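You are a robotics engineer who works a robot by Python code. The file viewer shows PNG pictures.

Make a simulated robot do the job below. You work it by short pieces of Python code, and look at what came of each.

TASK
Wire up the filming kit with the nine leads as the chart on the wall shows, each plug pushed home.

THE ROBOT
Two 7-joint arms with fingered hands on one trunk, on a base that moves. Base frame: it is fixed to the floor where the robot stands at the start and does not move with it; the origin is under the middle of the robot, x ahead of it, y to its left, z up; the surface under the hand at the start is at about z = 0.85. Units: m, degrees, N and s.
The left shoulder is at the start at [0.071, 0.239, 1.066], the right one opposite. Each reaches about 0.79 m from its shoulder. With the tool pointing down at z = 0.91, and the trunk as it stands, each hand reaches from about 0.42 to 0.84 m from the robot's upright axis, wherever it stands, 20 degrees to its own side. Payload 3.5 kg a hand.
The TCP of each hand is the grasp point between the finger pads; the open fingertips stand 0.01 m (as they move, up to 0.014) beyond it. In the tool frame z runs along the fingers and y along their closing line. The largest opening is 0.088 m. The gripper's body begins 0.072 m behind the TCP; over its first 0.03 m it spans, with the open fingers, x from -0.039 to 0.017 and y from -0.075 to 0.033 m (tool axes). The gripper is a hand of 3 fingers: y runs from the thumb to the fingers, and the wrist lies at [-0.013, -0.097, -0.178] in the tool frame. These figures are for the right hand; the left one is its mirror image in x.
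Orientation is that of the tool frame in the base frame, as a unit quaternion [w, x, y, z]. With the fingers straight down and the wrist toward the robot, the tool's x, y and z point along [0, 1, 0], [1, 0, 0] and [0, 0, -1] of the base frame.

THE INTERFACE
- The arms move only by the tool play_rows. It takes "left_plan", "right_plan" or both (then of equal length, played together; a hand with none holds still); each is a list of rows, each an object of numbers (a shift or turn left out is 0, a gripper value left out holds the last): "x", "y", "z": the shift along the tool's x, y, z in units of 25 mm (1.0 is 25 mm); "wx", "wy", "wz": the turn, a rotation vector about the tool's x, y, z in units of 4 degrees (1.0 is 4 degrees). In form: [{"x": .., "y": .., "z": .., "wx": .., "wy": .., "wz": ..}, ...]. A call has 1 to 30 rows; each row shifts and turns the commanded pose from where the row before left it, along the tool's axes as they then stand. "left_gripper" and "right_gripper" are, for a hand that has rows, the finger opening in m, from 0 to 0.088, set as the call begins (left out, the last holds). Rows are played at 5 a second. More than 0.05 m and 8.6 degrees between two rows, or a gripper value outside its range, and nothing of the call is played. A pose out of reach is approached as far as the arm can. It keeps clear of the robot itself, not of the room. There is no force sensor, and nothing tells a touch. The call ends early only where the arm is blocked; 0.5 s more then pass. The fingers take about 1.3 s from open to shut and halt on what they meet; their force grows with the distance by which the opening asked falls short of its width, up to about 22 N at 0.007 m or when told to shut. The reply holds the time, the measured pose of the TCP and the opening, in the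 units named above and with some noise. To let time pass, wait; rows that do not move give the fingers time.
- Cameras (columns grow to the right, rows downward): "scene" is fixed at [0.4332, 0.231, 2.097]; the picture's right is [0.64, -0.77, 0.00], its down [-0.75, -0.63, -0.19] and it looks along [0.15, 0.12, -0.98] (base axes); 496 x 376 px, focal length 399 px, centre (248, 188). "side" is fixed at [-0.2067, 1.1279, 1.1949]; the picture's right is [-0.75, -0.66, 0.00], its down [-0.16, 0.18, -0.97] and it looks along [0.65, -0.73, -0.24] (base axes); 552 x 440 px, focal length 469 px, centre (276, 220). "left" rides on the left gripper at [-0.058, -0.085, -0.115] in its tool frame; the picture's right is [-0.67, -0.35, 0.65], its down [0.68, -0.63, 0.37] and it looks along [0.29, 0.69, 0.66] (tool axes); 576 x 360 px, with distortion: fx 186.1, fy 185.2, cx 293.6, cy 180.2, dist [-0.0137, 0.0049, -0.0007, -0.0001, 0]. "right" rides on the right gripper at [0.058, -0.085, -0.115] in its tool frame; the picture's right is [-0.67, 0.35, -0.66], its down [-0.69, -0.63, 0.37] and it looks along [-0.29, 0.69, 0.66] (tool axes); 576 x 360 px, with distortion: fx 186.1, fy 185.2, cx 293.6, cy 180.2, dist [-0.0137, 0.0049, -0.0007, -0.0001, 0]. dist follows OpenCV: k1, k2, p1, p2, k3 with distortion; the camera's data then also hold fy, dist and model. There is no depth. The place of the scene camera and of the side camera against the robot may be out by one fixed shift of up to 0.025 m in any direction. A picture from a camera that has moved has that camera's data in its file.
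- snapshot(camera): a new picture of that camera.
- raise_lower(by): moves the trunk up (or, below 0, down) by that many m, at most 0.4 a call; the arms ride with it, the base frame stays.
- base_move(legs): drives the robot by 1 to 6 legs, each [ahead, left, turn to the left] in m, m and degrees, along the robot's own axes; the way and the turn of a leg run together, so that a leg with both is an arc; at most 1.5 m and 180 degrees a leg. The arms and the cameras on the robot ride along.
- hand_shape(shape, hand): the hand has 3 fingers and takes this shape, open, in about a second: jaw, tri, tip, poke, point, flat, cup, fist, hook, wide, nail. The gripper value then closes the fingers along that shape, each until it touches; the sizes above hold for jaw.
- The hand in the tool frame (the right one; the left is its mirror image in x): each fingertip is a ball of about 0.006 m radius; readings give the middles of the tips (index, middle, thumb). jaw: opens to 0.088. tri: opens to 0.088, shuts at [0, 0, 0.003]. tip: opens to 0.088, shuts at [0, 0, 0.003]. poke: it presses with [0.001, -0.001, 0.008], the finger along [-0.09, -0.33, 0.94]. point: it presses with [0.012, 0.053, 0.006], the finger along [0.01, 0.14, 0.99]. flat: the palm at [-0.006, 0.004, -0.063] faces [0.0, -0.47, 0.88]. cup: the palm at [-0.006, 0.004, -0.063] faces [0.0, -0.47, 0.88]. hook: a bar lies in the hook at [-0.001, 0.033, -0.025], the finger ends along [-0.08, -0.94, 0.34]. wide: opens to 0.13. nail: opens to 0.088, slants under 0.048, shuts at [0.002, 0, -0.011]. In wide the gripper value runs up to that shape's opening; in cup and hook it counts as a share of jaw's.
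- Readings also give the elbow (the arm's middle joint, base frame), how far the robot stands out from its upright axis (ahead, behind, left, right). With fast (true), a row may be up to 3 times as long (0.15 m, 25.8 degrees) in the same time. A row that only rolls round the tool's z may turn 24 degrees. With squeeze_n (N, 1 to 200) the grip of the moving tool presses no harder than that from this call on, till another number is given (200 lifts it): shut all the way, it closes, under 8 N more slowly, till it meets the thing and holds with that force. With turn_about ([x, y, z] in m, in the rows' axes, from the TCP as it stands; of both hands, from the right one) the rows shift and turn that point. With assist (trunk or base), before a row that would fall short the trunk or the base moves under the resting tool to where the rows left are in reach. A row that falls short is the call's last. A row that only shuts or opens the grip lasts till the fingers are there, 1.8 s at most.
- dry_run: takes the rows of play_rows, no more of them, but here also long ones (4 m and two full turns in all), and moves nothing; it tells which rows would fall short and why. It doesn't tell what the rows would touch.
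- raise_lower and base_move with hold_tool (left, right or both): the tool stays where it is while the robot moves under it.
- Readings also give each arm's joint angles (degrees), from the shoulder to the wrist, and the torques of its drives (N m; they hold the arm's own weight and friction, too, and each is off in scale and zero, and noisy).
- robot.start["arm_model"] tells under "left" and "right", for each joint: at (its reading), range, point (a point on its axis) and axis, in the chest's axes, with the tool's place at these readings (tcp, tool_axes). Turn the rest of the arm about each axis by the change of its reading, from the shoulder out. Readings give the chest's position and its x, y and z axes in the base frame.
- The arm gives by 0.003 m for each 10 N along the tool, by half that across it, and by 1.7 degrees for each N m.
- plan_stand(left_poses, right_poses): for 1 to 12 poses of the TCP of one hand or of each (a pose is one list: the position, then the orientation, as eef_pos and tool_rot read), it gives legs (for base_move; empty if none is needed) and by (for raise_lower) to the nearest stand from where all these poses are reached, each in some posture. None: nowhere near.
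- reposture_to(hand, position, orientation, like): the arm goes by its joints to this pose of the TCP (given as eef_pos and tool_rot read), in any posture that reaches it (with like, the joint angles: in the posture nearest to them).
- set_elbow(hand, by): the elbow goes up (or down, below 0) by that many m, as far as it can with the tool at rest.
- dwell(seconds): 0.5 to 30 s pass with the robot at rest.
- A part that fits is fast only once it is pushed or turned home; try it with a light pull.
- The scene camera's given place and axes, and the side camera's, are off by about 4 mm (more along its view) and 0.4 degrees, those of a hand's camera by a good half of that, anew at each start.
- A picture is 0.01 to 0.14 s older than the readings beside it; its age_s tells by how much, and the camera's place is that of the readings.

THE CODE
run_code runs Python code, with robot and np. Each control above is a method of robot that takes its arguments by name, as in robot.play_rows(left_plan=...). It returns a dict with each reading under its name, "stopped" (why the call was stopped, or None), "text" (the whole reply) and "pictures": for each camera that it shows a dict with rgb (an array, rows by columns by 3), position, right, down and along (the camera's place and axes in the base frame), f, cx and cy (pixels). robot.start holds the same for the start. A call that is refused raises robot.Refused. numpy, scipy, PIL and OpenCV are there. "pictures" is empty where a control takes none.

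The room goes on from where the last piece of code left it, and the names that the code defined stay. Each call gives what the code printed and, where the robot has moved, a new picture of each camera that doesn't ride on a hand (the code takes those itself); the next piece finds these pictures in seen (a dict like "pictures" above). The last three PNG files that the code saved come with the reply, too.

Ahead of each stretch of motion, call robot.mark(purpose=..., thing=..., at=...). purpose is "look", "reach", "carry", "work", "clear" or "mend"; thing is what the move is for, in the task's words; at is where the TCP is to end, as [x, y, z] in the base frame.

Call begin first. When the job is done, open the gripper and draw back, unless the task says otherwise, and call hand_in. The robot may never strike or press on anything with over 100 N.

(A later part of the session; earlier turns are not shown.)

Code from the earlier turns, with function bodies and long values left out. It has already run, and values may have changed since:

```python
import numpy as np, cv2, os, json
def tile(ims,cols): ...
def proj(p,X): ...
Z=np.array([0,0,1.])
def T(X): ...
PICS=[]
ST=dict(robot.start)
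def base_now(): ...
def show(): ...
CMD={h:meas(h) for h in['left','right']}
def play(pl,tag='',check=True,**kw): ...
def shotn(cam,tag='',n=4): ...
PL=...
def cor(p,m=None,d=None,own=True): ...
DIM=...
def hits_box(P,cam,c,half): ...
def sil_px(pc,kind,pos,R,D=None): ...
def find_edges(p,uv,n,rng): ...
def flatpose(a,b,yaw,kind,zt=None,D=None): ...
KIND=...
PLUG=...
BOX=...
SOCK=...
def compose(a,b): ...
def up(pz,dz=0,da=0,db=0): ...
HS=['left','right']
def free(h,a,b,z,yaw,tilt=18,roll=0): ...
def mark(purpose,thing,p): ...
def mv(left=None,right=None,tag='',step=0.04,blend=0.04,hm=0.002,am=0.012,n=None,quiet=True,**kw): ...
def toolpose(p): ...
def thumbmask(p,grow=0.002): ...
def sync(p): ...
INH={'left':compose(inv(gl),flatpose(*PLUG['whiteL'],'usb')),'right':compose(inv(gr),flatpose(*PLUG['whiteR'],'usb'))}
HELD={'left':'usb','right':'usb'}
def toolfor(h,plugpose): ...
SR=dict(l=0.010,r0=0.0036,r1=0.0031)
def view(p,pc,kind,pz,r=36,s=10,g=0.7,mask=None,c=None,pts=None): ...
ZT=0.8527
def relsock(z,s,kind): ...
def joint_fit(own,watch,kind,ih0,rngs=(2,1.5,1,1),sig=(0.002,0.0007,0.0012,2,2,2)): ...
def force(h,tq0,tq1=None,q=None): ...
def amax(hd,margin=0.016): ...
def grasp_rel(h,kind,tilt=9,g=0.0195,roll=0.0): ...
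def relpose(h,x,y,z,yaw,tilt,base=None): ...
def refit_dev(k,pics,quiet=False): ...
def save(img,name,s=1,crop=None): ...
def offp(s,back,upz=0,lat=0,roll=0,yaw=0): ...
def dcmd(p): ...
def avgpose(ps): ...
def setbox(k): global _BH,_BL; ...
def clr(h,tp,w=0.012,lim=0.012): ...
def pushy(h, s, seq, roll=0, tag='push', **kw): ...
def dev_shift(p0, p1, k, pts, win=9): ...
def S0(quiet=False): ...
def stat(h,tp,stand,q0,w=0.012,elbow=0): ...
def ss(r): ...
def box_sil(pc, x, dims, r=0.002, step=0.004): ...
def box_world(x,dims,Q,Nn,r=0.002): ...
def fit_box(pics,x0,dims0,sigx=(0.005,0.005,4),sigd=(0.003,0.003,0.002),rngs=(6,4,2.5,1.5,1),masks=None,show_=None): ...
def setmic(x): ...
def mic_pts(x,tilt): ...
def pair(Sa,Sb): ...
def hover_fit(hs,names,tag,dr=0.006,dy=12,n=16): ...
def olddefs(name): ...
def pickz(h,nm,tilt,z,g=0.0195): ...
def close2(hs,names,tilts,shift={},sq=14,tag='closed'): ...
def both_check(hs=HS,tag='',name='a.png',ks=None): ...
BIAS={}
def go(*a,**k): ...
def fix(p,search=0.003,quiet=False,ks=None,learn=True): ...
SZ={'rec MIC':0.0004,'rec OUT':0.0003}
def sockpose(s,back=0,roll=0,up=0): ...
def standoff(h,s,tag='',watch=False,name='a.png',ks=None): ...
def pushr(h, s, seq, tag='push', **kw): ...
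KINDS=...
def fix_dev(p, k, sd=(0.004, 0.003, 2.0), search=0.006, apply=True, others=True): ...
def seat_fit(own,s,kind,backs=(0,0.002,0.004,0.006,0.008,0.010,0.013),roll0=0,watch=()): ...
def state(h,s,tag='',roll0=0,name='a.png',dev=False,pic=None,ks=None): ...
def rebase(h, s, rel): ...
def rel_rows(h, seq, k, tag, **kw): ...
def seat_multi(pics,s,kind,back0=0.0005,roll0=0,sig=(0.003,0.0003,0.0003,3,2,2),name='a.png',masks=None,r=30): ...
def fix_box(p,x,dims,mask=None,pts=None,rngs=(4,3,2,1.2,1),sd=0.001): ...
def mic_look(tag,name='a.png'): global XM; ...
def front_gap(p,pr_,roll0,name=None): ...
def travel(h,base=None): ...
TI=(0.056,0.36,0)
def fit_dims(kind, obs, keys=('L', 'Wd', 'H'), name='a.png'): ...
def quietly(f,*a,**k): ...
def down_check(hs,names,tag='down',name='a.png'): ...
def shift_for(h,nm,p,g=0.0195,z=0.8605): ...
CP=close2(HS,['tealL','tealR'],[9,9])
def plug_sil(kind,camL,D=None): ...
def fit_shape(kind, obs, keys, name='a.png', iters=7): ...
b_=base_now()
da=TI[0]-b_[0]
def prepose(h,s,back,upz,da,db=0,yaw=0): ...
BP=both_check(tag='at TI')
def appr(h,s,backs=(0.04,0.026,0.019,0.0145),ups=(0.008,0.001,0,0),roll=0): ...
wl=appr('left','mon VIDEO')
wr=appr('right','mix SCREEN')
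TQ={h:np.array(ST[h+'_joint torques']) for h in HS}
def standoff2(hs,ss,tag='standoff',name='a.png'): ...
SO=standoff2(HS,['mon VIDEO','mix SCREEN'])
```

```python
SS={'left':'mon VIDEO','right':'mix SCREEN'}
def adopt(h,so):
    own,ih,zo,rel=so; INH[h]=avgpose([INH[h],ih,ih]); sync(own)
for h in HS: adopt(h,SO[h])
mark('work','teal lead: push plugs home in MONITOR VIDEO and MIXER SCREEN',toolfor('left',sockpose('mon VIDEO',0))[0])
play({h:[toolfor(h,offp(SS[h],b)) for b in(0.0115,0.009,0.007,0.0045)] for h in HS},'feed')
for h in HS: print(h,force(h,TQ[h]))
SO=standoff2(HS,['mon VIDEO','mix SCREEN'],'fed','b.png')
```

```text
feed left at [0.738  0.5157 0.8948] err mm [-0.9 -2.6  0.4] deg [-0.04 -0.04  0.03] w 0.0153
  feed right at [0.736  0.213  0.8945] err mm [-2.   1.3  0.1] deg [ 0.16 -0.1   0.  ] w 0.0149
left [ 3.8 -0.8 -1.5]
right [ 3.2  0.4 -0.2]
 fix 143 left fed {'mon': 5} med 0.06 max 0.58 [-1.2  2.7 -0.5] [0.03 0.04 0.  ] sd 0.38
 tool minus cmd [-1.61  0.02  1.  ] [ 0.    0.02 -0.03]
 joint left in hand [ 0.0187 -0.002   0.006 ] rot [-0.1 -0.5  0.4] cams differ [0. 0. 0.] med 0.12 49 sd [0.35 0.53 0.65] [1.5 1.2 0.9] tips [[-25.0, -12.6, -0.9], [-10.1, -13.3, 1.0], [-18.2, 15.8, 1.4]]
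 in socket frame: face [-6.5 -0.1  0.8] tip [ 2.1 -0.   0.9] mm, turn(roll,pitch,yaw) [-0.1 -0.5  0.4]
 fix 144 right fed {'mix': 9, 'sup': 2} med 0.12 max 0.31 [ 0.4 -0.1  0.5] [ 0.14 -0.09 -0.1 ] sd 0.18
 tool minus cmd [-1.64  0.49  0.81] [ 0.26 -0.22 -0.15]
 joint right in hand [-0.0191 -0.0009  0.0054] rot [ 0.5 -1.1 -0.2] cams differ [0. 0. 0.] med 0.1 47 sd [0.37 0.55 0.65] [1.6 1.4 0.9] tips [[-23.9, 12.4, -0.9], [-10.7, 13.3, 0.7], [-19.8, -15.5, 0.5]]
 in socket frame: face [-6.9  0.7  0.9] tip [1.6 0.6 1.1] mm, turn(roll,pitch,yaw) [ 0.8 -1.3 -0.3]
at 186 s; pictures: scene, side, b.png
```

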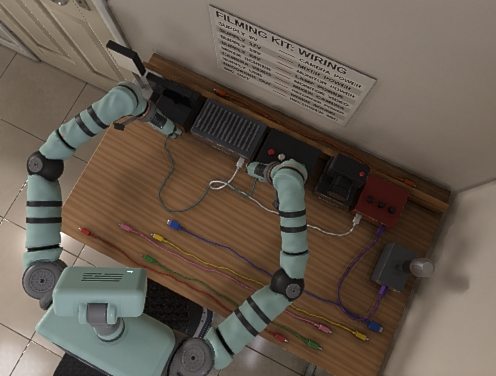

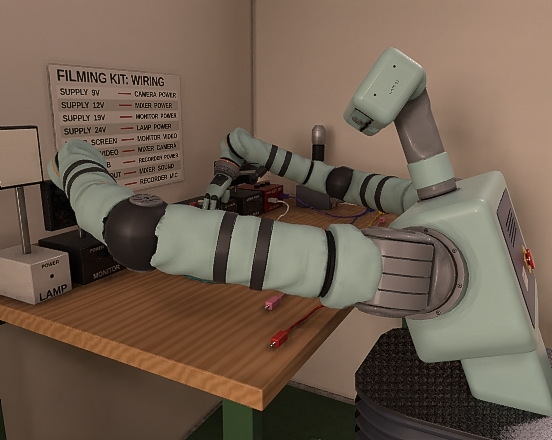

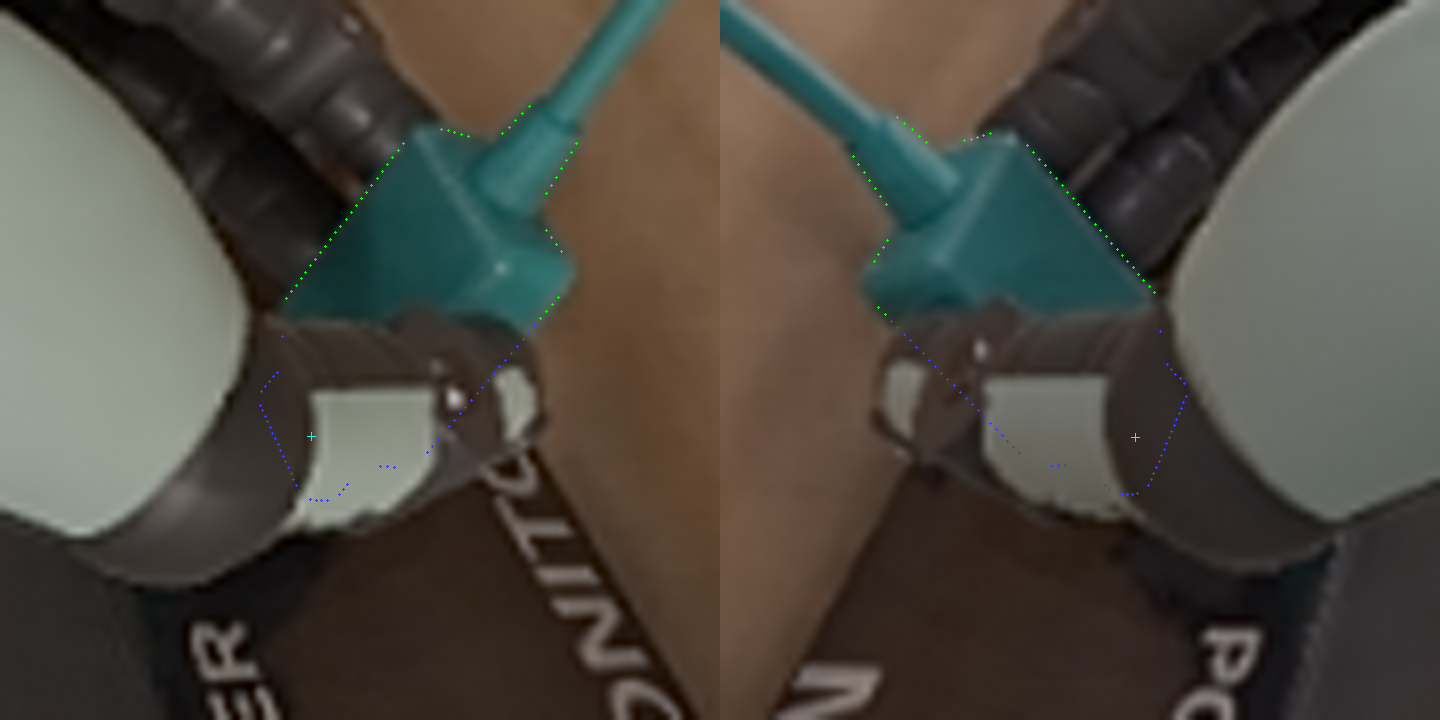

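```python
def push2(hs,seq,extra={},tag='push',**kw):
    # seq: (back, inward lateral, up, yaw); lateral and yaw are mirrored for the right hand
    pl={}
    for h in hs:
        m=1 if h=='left' else -1; e=extra.get(h,(0,0,0)); pl[h]=[toolfor(h,offp(SS[h],(b+e[0])/1000,(u+e[2])/1000,(m*l+e[1])/1000,0,m*y)) for b,l,u,y in seq]
    return play(pl,tag,**kw)
def state2(hs,tag='',name='a.png',ks=None):
    ims=[]; out={}
    for h in hs:
        s=SS[h]; print(h,s,'force',force(h,TQ[h]),'w',ST[h+'_width']); own=fix(shotn(h,tag,6),ks=ks,learn=False); kind=KINDS[s]
        dcmd(own); tp=toolpose(own); z,rel=seat_fit(own,s,kind,(0,0.002,0.004,0.006,0.008)); tips=np.array([(tp[0]+tp[1]@np.array(t)-z[0])@z[1] for t in ST[h+'_fingertips']]); print('  tips',np.round(tips*1000,1).tolist())
        ims.append(view(own,cor(own),kind+'0',z,45,8,mask=thumbmask(own,0.001),pts=[sockpose(s)[0]])); out[h]=(own,z,rel,tips)
    save(tile(ims,2),name); return out
push2(HS,[(3.8,0.3,-0.9,0),(1,0.8,-1.4,-1),(-2,1.4,-1.9,-2),(-5.5,1.9,-2.3,-2.8)],{'right':(0,-0.5,0)},squeeze_n=17,left_gripper=0.0,right_gripper=0.0)
SE=state2(HS,'pushed')
```

```text
push left at [0.7462 0.5183 0.8943] err mm [-2.7 -2.8  2.2] deg [-0.34  0.17 -0.19] w 0.0151
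  push right at [0.7431 0.2117 0.8941] err mm [-4.9  3.4  2. ] deg [ 0.31 -0.1  -0.12] w 0.0141
left mon VIDEO force [ 9.2  1.4 -2.2] w 0.0151
 fix 145 left pushed {'mon': 3} med 0.05 max 0.06 [-0.   2.  -0.4] [-0.   -0.02  0.  ] sd 0.43
 tool minus cmd [-4.08 -0.36  3.22] [-0.39  0.09 -0.16]
 in socket frame: face [-0.1  0.   0.2] tip [ 8.4 -0.5  0.4] mm, turn(roll,pitch,yaw) [-4.1 -1.5 -3.8]
  score 0.374 med 0.08 n 49 sd 0.36
  tips [[-24.9, -11.8, -0.6], [-9.5, -12.3, 0.8], [-18.2, 15.9, 3.7]]
right mix SCREEN force [ 6.9 -2.4  0.4] w 0.0141
 fix 146 right pushed {'mix': 10} med 0.08 max 0.39 [-0.5 -0.6 -0. ] [-0.05 -0.01  0.06] sd 0.21
 tool minus cmd [-4.1   2.    1.67] [ 0.32 -0.12 -0.17]
 in socket frame: face [-0.6 -0.1 -0.1] tip [7.9 0.2 0.3] mm, turn(roll,pitch,yaw) [ 3.1 -2.6  2.1]
  score 0.374 med 0.10 n 49 sd 0.39
  tips [[-22.8, 12.0, -1.2], [-9.6, 13.1, 0.0], [-19.7, -15.4, 1.4]]
at 187 s; pictures: scene, side, a.png
```

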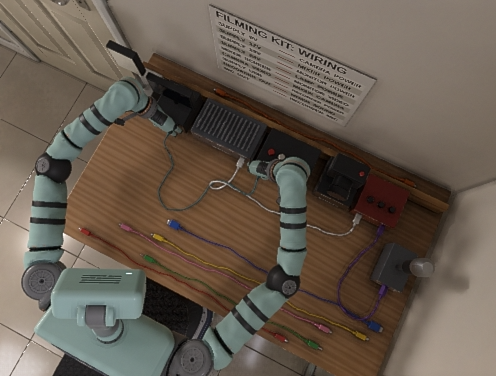

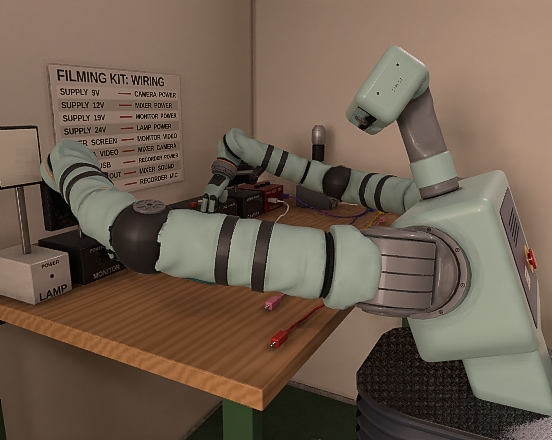

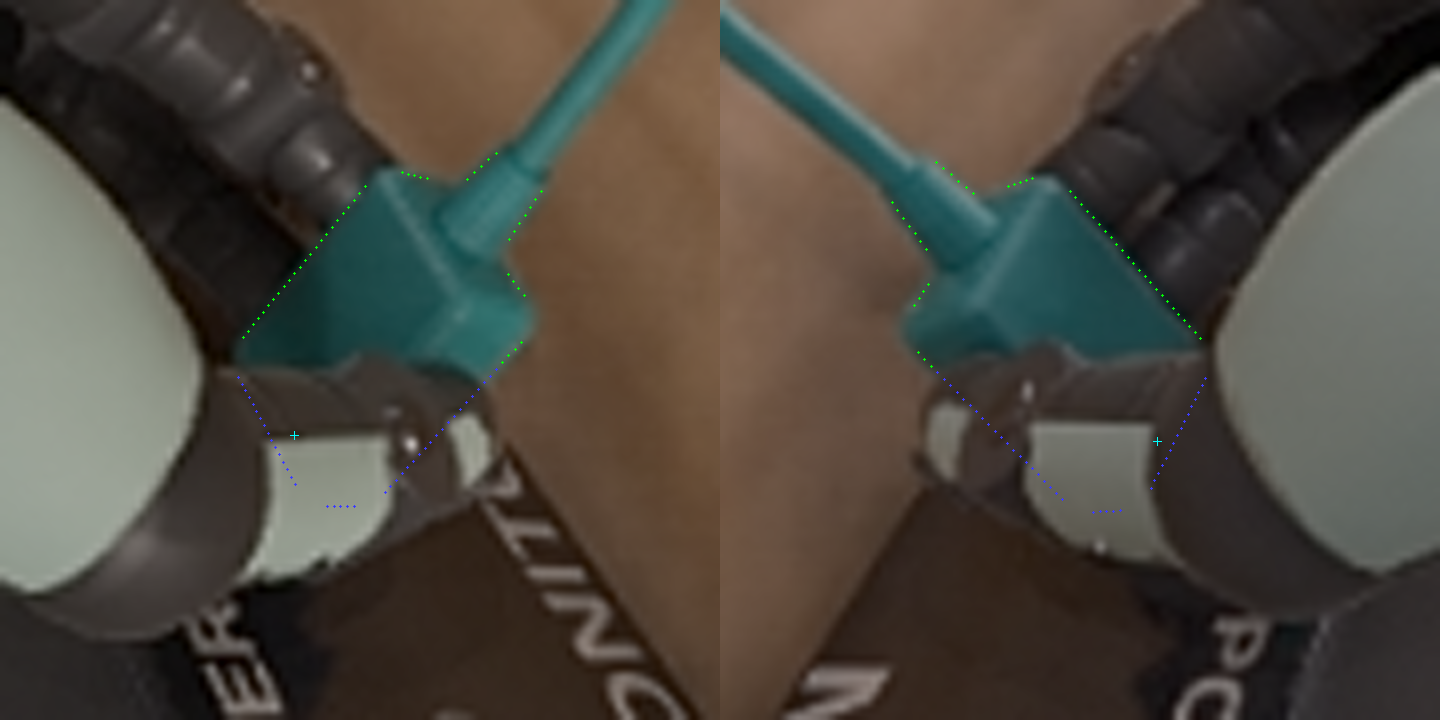

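```python
push2(HS,[(-7.3,1.7,-2.5,-1.6),(-9,1.8,-2.8,-1.0)],{'right':(-0.7,-0.8,0)})
SE=state2(HS,'pressed','b.png')
```

```text
push left at [0.7475 0.517  0.8945] err mm [-4.9 -3.4  2.9] deg [-0.21  0.36 -0.37] w 0.0152
  push right at [0.7483 0.2119 0.8952] err mm [-3.9  3.1  3.6] deg [ 0.2  -0.1   0.05] w 0.014
left mon VIDEO force [11.6  1.2 -3. ] w 0.0152
 fix 147 left pressed {'mon': 3} med 0.05 max 0.05 [-1.1  2.2  0.5] [ 0.01  0.02 -0.01] sd 0.42
 tool minus cmd [-5.52 -1.23  3.6 ] [-0.22  0.21 -0.35]
 in socket frame: face [ 0.7 -0.2  0.1] tip [ 9.3 -0.1  0.1] mm, turn(roll,pitch,yaw) [-2.8 -0.3  0.1]
  score 0.371 med 0.10 n 50 sd 0.35
  tips [[-24.0, -11.4, -0.9], [-8.7, -12.8, 0.7], [-17.9, 15.3, 2.7]]
right mix SCREEN force [12.6 -2.7 -0.5] w 0.014
 fix 148 right pressed {'mix': 10, 'sup': 2} med 0.14 max 0.44 [-1.1 -1.2 -0.3] [ 0.08  0.01 -0.11] sd 0.17
 tool minus cmd [-4.83  1.82  3.59] [ 0.34 -0.28  0.04]
 in socket frame: face [0.5 0.2 0.2] tip [9.1 0.2 0.2] mm, turn(roll,pitch,yaw) [ 4.4 -0.1  0.1]
  score 0.371 med 0.08 n 51 sd 0.37
  tips [[-21.4, 11.5, -3.3], [-6.9, 12.7, 0.4], [-18.4, -15.5, 2.5]]
at 188 s; pictures: scene, side, b.png
```

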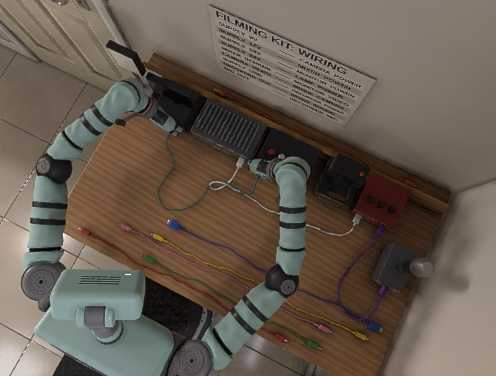

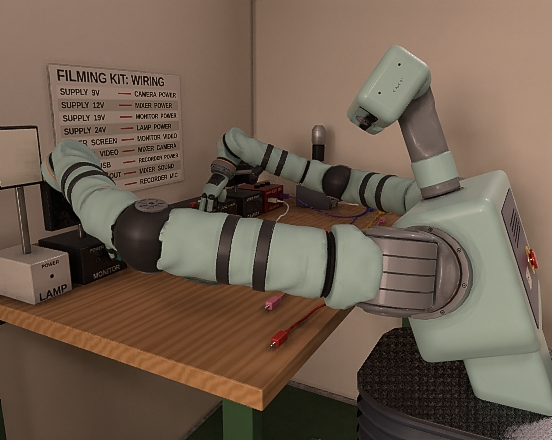

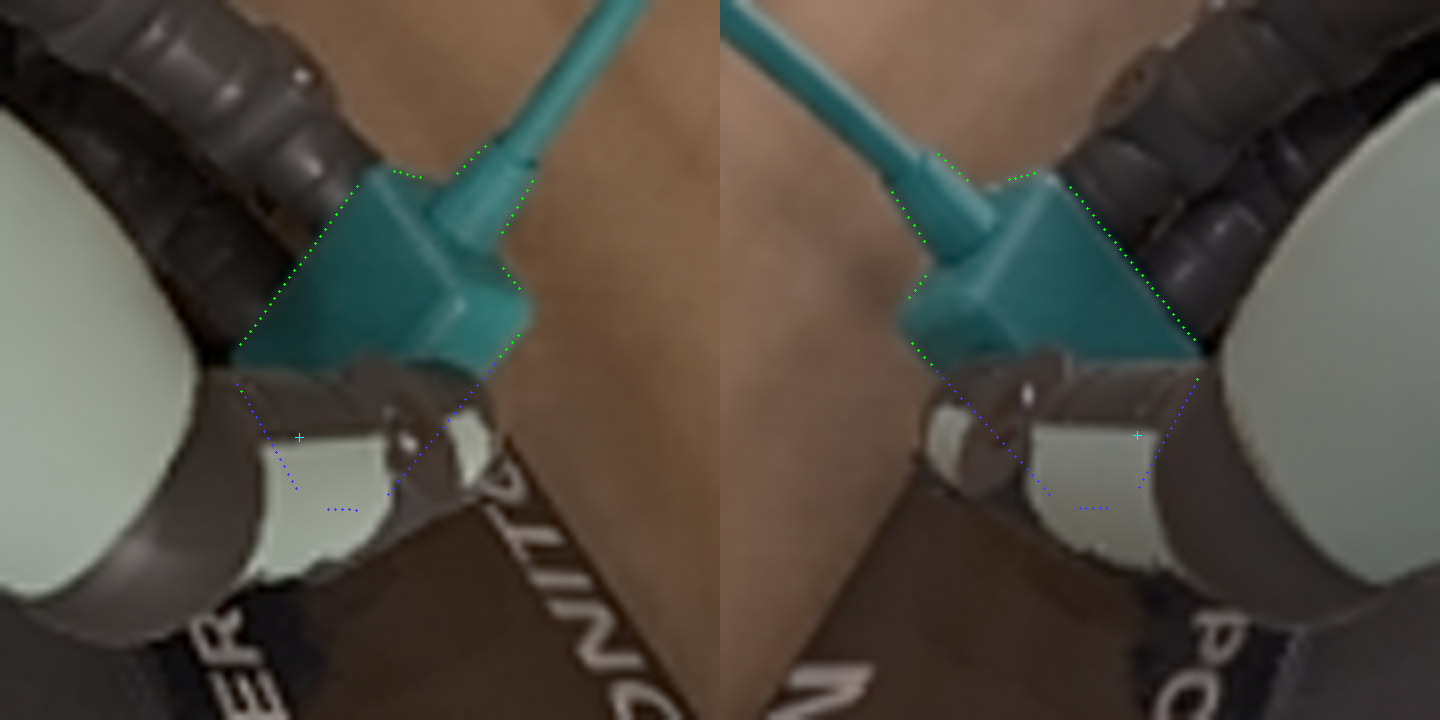

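```python
push2(HS,[(-5.5,0.8,-1.6,-0.5),(-2.5,0.1,-0.6,0)],{'right':(-0.8,-0.4,0)},'ease')
push2(HS,[(-2.5,0.1,-0.6,0),(0,-0.2,-0.2,0),(2,-0.4,0,0)],{'right':(-0.8,-0.4,0)},'light pull',squeeze_n=2,left_gripper=0.0,right_gripper=0.0)
SE=state2(HS,'pulled')
```

```text
ease left at [0.7461 0.5158 0.8951] err mm [ 0.2 -2.6  1.3] deg [ 0.08 -0.06 -0.08] w 0.0146
  ease right at [0.745  0.2121 0.8954] err mm [-0.7  0.8  1.6] deg [ 0.14 -0.21  0.  ] w 0.0141
  light pull left at [0.7424 0.5159 0.8947] err mm [ 1.  -1.9  0.3] deg [ 0.08 -0.06 -0.08] w 0.0172
  light pull right at [0.7428 0.2132 0.8943] err mm [ 1.6  1.5 -0.1] deg [ 0.27 -0.11  0.01] w 0.0155
left mon VIDEO force [-3.8  0.2 -0.4] w 0.0172
 fix 149 left pulled {'mon': 5} med 0.06 max 0.51 [-0.2  3.3  0.5] [0.02 0.01 0.02] sd 0.37
 tool minus cmd [0.76 0.07 0.3 ] [ 0.01 -0.05 -0.13]
 in socket frame: face [ 0.3 -0.3  0.3] tip [ 8.9 -0.4  0.3] mm, turn(roll,pitch,yaw) [-2.5  0.1 -0.8]
  score 0.376 med 0.07 n 51 sd 0.46
  tips [[-25.8, -13.8, -1.7], [-12.5, -13.8, -0.1], [-17.8, 16.8, 1.9]]
right mix SCREEN force [-2.7 -0.7  0.5] w 0.0155
 fix 150 right pulled {'mix': 10, 'sup': 1} med 0.08 max 0.80 [-0.6 -0.8  0.2] [ 0.01 -0.02  0.01] sd 0.19
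 tool minus cmd [ 1.54  0.6  -0.08] [ 0.22 -0.14  0.03]
 in socket frame: face [0.1 0.2 0.2] tip [8.7 0.3 0.3] mm, turn(roll,pitch,yaw) [ 2.9 -0.3  0.5]
  score 0.372 med 0.07 n 48 sd 0.45
  tips [[-24.7, 12.8, -2.3], [-10.8, 13.1, 0.0], [-18.8, -15.8, 0.6]]
at 190 s; pictures: scene, side, a.png
```

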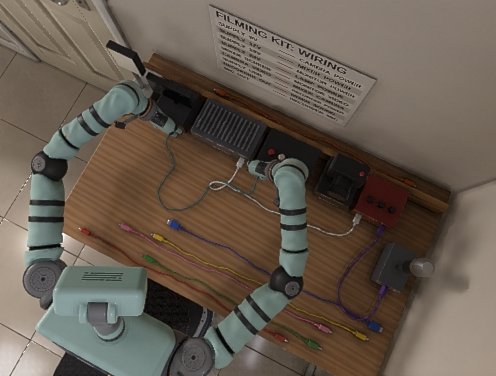

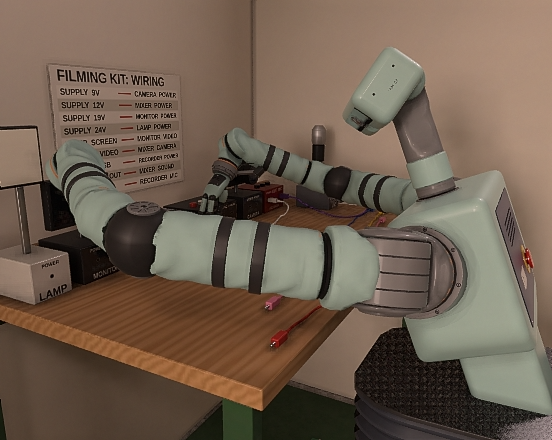

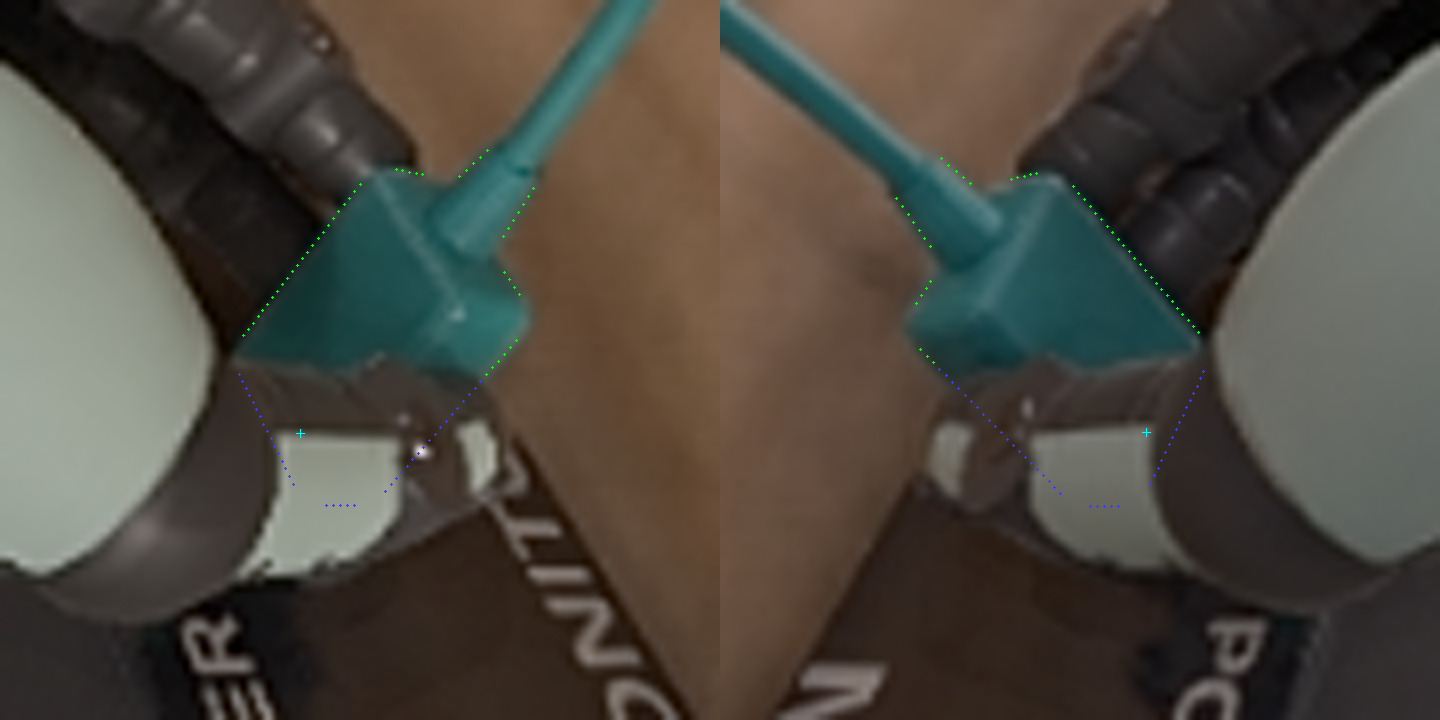

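```python
for s_,kind in(('cam VIDEO','hdmi'),('cam POWER','dc')):
  for tilt in(12,15,18,21):
    for roll in((0,) if kind=='hdmi' else(0,15,30)):
      print(s_,tilt,roll,clr('right',compose(offp(s_,-0.004,0,0,roll,1),grasp_rel('right',kind,tilt)),0.014,0.012))
print('L mix CAMERA',clr('left',compose(offp('mix CAMERA',-0.004),grasp_rel('left','hdmi',11)),0.014,0.012))
BS=(-0.04,0.25,0); BI=(amax(-8),0.22,-8); tL,tR=11,18
pkL=pickz('left','blueL',tL,0.861); PLUG_=[0.49,-0.10,-90]; pkR=compose(flatpose(*PLUG_,'hdmi'),grasp_rel('right','hdmi',tR))
s=S0(); s.w={'left':0.03,'right':0.03}
wl=[up(CMD['left'],0.03,-0.008),up(CMD['left'],0.06,-0.06),relpose('left',0.55,0.14,0.97,70,tL)]; wr=[up(CMD['right'],0.03,-0.008),up(CMD['right'],0.06,-0.06),relpose('right',0.55,-0.22,0.98,-70,tR)]
s.move(left=wl,right=wr,tag='clear'); s.go(*BS); s.move(left=[up(pkL,0.05),pkL],tag='to L'); s.move(left=[up(pkL,0.015,0,0.02),up(pkL,0.03,0.0,0.21)],tag='drag'); s.move(right=[up(pkR,0.05),pkR],tag='to R')
gL=grasp_rel('left','hdmi',tL); gR=grasp_rel('right','hdmi',tR)
s.move(left=[relpose('left',0.56,0.05,0.97,20,tL,BS)],right=[up(pkR,0.04),relpose('right',0.58,-0.19,0.94,-5,tR,BS)],tag='lift',w=0.015); s.go(*BI); print(T(s.t['left'][0]),T(s.t['right'][0]))
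s.move(right=[compose(offp('cam VIDEO',0.04,0.005),gR),compose(offp('cam VIDEO',-0.004),gR)],tag='R ins')
s.move(right=[compose(offp('cam VIDEO',0.05,0.04,-0.03),gR),free('right',0.58,-0.08,1.0,-50,18)],tag='R off'); s.move(left=[compose(offp('mix CAMERA',0.04,0.005),gL),compose(offp('mix CAMERA',-0.004),gL)],tag='L ins')
```

```text
cam VIDEO 12 0 [('mid', 'cam', 1.4), ('thb', 'cam', 9.1), ('mid2', 'cam', 0.6), ('mid3', 'cam', 1.0), ('thb2', 'cam', 10.2), ('palm', 'lens', 3.5), ('palm2', 'lens', 1.9), ('flange', 'lens', -9.2)]
cam VIDEO 15 0 [('mid', 'cam', 1.5), ('thb', 'cam', 9.1), ('mid2', 'cam', 1.4), ('mid3', 'cam', 2.5), ('thb2', 'cam', 11.0), ('palm', 'lens', 7.6), ('palm2', 'lens', 6.6), ('flange', 'lens', -3.8)]
cam VIDEO 18 0 [('mid', 'cam', 1.7), ('thb', 'cam', 9.1), ('mid2', 'cam', 2.1), ('mid3', 'cam', 4.1), ('thb2', 'cam', 11.8), ('palm', 'lens', 11.5), ('palm2', 'lens', 11.3), ('flange', 'lens', 1.7)]
cam VIDEO 21 0 [('mid', 'cam', 1.8), ('thb', 'cam', 9.1), ('mid2', 'cam', 2.9), ('mid3', 'cam', 5.6), ('flange', 'lens', 7.4)]
cam POWER 12 0 [('mid', 'cam', 1.4), ('thb', 'cam', 9.1), ('mid2', 'cam', 0.6), ('mid3', 'cam', 1.0), ('kn2', 'lens', 0.7), ('thb2', 'cam', 10.2), ('palm', 'lens', 3.5), ('palm2', 'lens', 3.0)]
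cam POWER 12 15 [('mid', 'cam', 1.4), ('thb', 'cam', 9.1), ('mid2', 'cam', 0.5), ('mid3', 'cam', 1.5), ('kn2', 'lens', 0.3), ('thb2', 'cam', 10.2), ('palm', 'lens', 5.7)]
cam POWER 12 30 [('mid', 'cam', 1.4), ('thb', 'cam', 9.1), ('mid2', 'cam', 0.4), ('mid3', 'cam', 4.5), ('kn2', 'lens', 3.4), ('thb2', 'cam', 10.1)]
cam POWER 15 0 [('mid', 'cam', 1.5), ('thb', 'cam', 9.1), ('mid2', 'cam', 1.4), ('mid3', 'cam', 2.5), ('kn2', 'lens', 3.9), ('thb2', 'cam', 11.0), ('palm', 'lens', 7.5), ('palm2', 'lens', 7.6)]
cam POWER 15 15 [('mid', 'cam', 1.5), ('thb', 'cam', 9.1), ('mid2', 'cam', 1.3), ('mid3', 'cam', 3.1), ('kn2', 'lens', 3.5), ('thb2', 'cam', 10.9), ('palm', 'lens', 9.4)]
cam POWER 15 30 [('mid', 'cam', 1.5), ('thb', 'cam', 9.1), ('mid2', 'cam', 1.2), ('mid3', 'cam', 5.8), ('kn2', 'lens', 6.1), ('thb2', 'cam', 10.9)]
cam POWER 18 0 [('mid', 'cam', 1.7), ('thb', 'cam', 9.1), ('mid2', 'cam', 2.1), ('mid3', 'cam', 4.0), ('kn2', 'lens', 7.2), ('thb2', 'cam', 11.7), ('palm', 'lens', 11.5)]
cam POWER 18 15 [('mid', 'cam', 1.6), ('thb', 'cam', 9.1), ('mid2', 'cam', 2.0), ('mid3', 'cam', 4.6), ('kn2', 'lens', 6.8), ('thb2', 'cam', 11.7)]
cam POWER 18 30 [('mid', 'cam', 1.6), ('thb', 'cam', 9.1), ('mid2', 'cam', 1.9), ('mid3', 'cam', 7.2), ('kn2', 'lens', 8.9), ('thb2', 'cam', 11.7)]
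cam POWER 21 0 [('mid', 'cam', 1.8), ('thb', 'cam', 9.1), ('mid2', 'cam', 2.9), ('mid3', 'cam', 5.6), ('kn2', 'lens', 10.4)]
cam POWER 21 15 [('mid', 'cam', 1.8), ('thb', 'cam', 9.1), ('mid2', 'cam', 2.8), ('mid3', 'cam', 6.2), ('kn2', 'lens', 10.0)]
cam POWER 21 30 [('mid', 'cam', 1.8), ('thb', 'cam', 9.1), ('mid2', 'cam', 2.7), ('mid3', 'cam', 8.6), ('kn2', 'lens', 11.8)]
L mix CAMERA [('mid', 'mix', 1.0), ('thb', 'mix', 9.2), ('mid2', 'mix', -0.2), ('mid3', 'mix', 4.5), ('thb2', 'mix', 10.3)]
clear | arms apart 211
   l lim 14(j5) q4 63 sv 0.072 hand 12 mid2/mon arm 32 wrist/lampp q [137  74 -84 118 113 -92  80] el [0.4  0.77 1.13]
   r lim 22(j5) q4 62 sv 0.076 hand 11 mid2/mix arm 68 ua3/table q [ 116   84  -59  121  115 -108   74] el [ 0.36 -0.1   1.08]
base[-0.04   0.25   0.    -0.078] | arms apart 211
   l lim 26(j4) q4 118 sv 0.118 hand 130 idx3/table arm 114 shoulder/table q [137  74 -84 118 113 -92  80] el [0.3  0.67 1.13]
   r lim 23(j4) q4 121 sv 0.091 hand 139 idx3/table arm 90 elbow/rwall q [ 116   84  -59  121  115 -108   74] el [ 0.28 -0.21  1.08]
to L | arms apart 167
   l lim 18(j4) q4 119 sv 0.108 hand 21 idx3/table arm 91 flange/table q [135  63 -97 126 102 -98 120] el [0.34 0.62 1.12]
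drag | arms apart 193
   l lim 12(j4) q4 127 sv 0.097 hand 33 idx3/table arm 102 flange/table q [129 104 -95 129  98 -85  77] el [0.18 0.76 1.08]
to R | arms apart 334
   r lim 12(j4) q4 123 sv 0.079 hand 20 idx3/table arm 44 elbow/rwall q [ 98 100 -66 132  94 -95  84] el [ 0.2  -0.26  1.05]
lift | arms apart 153
   l lim 15(j4) q4 105 sv 0.095 hand 54 idx3/table arm 124 flange/table q [130  66 -79 105 125 -69  16] el [0.33 0.64 1.11]
   r lim 13(j4) q4 105 sv 0.079 hand 40 idx3/table arm 45 elbow/rwall q [100  83 -53 105 136 -78 -21] el [ 0.28 -0.22  1.04]
base[ 0.053  0.22  -8.    -0.078] | arms apart 153
   l lim 39(j5) q4 105 sv 0.095 hand 130 idx3/table arm 84 shoulder/table q [130  66 -79 105 125 -69  16] el [0.48 0.55 1.11]
   r lim 28(j5) q4 105 sv 0.098 hand 99 idx3/table arm 9 elbow/rwall q [100  83 -53 105 136 -78 -21] el [ 0.3  -0.29  1.04]
[0.6143 0.1916 0.97  ] [ 0.6007 -0.0489  0.94  ]
R ins | arms apart 128
   r lim 26(j5) q4 58 sv 0.068 hand 1 mid/cam arm 2 flange/lens q [106  50 -56  58 138 -91 -46] el [ 0.43 -0.18  1.  ]
R off | arms apart 143
   r lim 22(j5) q4 63 sv 0.073 hand 16 mid/cam arm 7 elbow/rwall q [117  90 -61 113 122 -86  27] el [ 0.27 -0.29  1.08]
L ins | arms apart 141
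   l lim 32(j5) q4 52 sv 0.059 hand -0 mid2/mix arm 55 flange/mixbtn q [118  33 -73  52 132 -74 -22] el [0.53 0.4  1.04]
at 190 s; pictures: none, as the robot has not moved
```

```python
import inspect
print(olddefs('Sim') if 'olddefs' in globals() else '')
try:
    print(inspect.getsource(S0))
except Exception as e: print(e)
import pprint
print(SOCK); print(SZ); print(PLUG); pprint.pprint(DIM); print(KIND); print(KINDS); pprint.pprint(BOX); print(PL); print(BIAS); print(HELD, INH)
print(base_now(), {h:(T(CMD[h][0])) for h in HS})
```

```text
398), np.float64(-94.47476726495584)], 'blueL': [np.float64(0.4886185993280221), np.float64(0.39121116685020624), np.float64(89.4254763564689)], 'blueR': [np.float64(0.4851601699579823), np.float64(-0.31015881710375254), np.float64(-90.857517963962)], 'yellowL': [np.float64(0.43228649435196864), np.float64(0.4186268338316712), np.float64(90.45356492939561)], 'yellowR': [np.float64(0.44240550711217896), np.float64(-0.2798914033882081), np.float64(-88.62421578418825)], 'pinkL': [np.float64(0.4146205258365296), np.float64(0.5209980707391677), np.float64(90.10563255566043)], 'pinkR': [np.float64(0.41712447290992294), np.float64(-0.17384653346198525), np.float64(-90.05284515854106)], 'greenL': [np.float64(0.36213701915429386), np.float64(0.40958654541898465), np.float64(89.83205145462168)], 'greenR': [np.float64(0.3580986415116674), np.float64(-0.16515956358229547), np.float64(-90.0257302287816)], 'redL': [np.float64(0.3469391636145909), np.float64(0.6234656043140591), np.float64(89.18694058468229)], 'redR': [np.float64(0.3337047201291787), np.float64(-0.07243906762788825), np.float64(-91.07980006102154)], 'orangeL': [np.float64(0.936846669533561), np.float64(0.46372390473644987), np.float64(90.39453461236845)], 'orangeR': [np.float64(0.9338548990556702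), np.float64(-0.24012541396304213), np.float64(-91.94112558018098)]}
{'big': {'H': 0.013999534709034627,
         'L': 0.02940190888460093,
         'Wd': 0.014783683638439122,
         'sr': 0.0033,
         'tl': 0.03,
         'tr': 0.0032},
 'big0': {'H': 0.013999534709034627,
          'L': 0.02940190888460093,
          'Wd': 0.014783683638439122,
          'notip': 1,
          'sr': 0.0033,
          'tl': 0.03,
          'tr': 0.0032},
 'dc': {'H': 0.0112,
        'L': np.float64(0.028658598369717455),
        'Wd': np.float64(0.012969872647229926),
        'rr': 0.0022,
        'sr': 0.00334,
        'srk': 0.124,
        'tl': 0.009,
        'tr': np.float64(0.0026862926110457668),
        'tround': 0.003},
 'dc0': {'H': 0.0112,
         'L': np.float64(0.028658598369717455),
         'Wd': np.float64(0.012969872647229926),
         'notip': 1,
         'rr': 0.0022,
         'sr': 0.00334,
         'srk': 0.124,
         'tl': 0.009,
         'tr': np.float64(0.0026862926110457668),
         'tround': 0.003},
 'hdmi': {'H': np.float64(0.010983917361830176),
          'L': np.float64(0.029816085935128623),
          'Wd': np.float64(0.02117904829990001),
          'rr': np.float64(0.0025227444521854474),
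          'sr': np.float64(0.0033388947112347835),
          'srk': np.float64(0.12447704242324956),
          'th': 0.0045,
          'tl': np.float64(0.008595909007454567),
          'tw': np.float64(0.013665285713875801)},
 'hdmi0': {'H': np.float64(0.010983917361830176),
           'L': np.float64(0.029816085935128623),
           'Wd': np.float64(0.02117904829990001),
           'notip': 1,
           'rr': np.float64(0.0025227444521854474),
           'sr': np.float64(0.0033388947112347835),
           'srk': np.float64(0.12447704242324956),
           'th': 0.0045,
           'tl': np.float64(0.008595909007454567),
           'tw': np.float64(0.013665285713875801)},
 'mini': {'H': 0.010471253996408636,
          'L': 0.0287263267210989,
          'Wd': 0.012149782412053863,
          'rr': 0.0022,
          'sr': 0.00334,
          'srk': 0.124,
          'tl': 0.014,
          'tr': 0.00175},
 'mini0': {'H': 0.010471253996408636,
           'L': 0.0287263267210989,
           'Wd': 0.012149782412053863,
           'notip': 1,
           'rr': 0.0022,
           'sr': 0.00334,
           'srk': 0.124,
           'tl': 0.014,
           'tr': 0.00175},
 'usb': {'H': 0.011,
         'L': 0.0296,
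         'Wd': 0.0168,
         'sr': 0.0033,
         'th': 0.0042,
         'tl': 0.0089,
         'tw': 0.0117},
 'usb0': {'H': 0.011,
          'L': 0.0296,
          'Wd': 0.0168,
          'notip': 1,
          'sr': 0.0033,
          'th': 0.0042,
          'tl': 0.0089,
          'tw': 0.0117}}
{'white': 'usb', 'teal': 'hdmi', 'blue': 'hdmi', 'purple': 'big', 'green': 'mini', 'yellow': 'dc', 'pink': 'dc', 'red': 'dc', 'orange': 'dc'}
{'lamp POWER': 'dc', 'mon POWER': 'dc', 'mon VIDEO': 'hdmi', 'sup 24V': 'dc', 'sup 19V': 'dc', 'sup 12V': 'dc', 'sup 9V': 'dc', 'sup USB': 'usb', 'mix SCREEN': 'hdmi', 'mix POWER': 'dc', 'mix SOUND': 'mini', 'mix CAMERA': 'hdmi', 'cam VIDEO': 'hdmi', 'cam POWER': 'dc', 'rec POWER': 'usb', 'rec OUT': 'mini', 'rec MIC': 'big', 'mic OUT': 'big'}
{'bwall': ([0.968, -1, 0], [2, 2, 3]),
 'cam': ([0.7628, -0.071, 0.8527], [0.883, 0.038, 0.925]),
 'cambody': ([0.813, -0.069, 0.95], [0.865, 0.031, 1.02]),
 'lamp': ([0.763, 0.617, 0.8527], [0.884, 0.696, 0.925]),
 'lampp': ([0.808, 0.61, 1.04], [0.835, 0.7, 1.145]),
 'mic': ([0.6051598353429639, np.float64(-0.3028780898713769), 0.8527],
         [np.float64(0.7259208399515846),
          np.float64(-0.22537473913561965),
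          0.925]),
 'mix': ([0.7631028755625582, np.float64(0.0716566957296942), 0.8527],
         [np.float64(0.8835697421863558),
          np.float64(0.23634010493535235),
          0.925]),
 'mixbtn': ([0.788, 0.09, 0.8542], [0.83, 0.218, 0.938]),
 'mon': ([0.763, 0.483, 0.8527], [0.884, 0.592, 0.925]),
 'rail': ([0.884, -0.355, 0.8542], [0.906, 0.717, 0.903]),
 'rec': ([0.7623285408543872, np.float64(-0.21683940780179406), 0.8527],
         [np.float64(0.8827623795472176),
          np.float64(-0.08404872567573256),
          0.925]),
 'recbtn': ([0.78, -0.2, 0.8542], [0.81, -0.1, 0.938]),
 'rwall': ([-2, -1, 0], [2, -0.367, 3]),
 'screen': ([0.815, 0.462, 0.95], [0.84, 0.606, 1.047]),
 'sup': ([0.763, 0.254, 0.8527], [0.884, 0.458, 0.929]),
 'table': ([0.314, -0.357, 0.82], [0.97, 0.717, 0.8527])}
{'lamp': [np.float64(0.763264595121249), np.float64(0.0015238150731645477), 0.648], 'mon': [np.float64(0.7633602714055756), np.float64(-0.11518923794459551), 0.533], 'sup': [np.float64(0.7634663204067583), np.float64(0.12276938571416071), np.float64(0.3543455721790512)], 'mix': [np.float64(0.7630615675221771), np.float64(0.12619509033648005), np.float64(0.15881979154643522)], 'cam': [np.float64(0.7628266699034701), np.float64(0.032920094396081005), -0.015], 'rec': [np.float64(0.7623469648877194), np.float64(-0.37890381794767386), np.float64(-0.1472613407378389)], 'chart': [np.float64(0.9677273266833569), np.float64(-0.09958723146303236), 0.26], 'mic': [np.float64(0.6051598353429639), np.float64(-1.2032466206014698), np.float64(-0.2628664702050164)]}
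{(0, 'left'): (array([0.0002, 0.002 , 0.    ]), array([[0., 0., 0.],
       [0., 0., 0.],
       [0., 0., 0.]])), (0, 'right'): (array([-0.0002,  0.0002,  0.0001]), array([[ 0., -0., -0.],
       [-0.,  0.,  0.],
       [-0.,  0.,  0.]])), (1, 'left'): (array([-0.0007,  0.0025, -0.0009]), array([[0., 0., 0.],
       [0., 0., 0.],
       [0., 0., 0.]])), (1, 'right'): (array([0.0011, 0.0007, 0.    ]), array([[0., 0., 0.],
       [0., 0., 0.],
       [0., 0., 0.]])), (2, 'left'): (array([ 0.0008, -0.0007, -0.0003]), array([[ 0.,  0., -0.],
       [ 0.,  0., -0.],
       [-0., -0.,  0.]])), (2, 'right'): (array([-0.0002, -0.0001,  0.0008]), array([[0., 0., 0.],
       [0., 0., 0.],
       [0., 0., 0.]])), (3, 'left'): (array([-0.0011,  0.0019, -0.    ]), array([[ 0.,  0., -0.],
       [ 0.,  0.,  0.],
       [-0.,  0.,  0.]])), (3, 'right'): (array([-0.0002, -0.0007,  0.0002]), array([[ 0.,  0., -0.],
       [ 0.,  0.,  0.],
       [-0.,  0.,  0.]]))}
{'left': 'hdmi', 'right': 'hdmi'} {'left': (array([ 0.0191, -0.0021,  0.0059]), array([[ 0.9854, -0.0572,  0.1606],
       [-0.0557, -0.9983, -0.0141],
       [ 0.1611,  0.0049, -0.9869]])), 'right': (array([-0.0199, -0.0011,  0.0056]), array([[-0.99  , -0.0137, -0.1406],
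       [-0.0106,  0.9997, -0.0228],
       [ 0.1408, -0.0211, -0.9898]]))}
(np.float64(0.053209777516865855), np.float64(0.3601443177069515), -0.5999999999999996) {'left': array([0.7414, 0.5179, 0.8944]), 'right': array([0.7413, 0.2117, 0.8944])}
at 190 s; pictures: none, as the robot has not moved
```

```python
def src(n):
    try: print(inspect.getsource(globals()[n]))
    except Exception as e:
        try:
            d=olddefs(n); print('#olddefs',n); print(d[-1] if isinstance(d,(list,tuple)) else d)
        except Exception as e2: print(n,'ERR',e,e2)
src('olddefs')
for n in ['hover_fit','search','refit','down_check','shift_for','close2','both_check']: src(n)
```

```text
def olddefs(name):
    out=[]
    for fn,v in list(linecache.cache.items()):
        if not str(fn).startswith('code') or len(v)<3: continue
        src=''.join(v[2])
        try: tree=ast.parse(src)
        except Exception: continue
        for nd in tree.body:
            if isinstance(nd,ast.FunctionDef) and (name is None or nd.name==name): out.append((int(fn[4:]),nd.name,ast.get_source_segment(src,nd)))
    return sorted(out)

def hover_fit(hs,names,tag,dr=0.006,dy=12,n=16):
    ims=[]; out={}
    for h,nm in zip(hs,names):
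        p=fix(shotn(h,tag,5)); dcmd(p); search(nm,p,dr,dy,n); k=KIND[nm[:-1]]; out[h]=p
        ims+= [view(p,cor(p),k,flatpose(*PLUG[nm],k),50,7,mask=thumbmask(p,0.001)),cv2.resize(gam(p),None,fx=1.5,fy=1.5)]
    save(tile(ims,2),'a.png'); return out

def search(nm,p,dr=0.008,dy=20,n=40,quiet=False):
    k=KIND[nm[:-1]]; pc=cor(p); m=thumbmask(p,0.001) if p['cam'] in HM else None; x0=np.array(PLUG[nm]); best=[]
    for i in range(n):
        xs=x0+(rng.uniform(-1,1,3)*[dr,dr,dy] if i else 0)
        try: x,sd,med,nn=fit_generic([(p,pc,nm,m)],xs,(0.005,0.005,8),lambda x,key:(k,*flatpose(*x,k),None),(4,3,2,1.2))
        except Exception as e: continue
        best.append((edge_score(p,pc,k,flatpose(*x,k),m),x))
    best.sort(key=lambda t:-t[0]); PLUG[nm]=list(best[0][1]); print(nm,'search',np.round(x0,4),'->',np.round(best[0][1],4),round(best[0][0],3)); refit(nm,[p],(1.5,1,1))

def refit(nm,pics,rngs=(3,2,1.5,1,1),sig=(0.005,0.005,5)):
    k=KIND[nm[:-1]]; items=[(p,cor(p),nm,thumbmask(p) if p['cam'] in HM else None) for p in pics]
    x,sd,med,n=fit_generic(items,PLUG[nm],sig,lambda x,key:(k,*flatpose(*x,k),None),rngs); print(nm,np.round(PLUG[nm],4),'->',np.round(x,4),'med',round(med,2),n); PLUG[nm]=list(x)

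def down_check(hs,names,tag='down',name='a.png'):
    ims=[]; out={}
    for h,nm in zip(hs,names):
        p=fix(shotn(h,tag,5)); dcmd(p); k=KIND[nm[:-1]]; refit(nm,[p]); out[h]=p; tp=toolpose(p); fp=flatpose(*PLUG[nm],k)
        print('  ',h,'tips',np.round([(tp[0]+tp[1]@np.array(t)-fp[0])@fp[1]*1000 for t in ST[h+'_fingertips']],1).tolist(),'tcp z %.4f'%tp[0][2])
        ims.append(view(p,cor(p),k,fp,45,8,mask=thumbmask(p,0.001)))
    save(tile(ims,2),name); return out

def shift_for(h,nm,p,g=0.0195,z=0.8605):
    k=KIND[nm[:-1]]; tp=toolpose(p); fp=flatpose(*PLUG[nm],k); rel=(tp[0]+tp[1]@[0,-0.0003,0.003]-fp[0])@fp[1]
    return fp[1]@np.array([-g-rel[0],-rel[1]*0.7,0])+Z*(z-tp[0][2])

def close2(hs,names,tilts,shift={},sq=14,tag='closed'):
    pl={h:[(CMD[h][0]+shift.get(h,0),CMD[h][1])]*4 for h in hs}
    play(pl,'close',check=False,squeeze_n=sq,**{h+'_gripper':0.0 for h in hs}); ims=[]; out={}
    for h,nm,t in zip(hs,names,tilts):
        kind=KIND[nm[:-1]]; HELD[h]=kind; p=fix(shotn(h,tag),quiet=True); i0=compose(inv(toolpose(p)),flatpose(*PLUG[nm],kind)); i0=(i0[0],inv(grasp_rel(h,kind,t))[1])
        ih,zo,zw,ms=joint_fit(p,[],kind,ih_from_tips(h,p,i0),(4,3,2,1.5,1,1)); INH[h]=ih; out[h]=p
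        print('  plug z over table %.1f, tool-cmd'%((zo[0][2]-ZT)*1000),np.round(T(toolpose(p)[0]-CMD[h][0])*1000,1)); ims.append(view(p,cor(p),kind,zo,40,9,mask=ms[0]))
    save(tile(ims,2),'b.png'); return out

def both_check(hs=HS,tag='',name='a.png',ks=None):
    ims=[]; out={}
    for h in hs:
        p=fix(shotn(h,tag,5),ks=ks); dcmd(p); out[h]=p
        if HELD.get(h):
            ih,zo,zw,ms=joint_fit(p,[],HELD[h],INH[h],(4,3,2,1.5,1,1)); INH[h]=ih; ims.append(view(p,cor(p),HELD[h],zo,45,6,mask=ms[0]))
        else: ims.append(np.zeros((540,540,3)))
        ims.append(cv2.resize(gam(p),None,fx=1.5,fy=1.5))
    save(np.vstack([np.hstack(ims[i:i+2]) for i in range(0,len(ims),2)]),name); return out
at 190 s; pictures: none, as the robot has not moved
```

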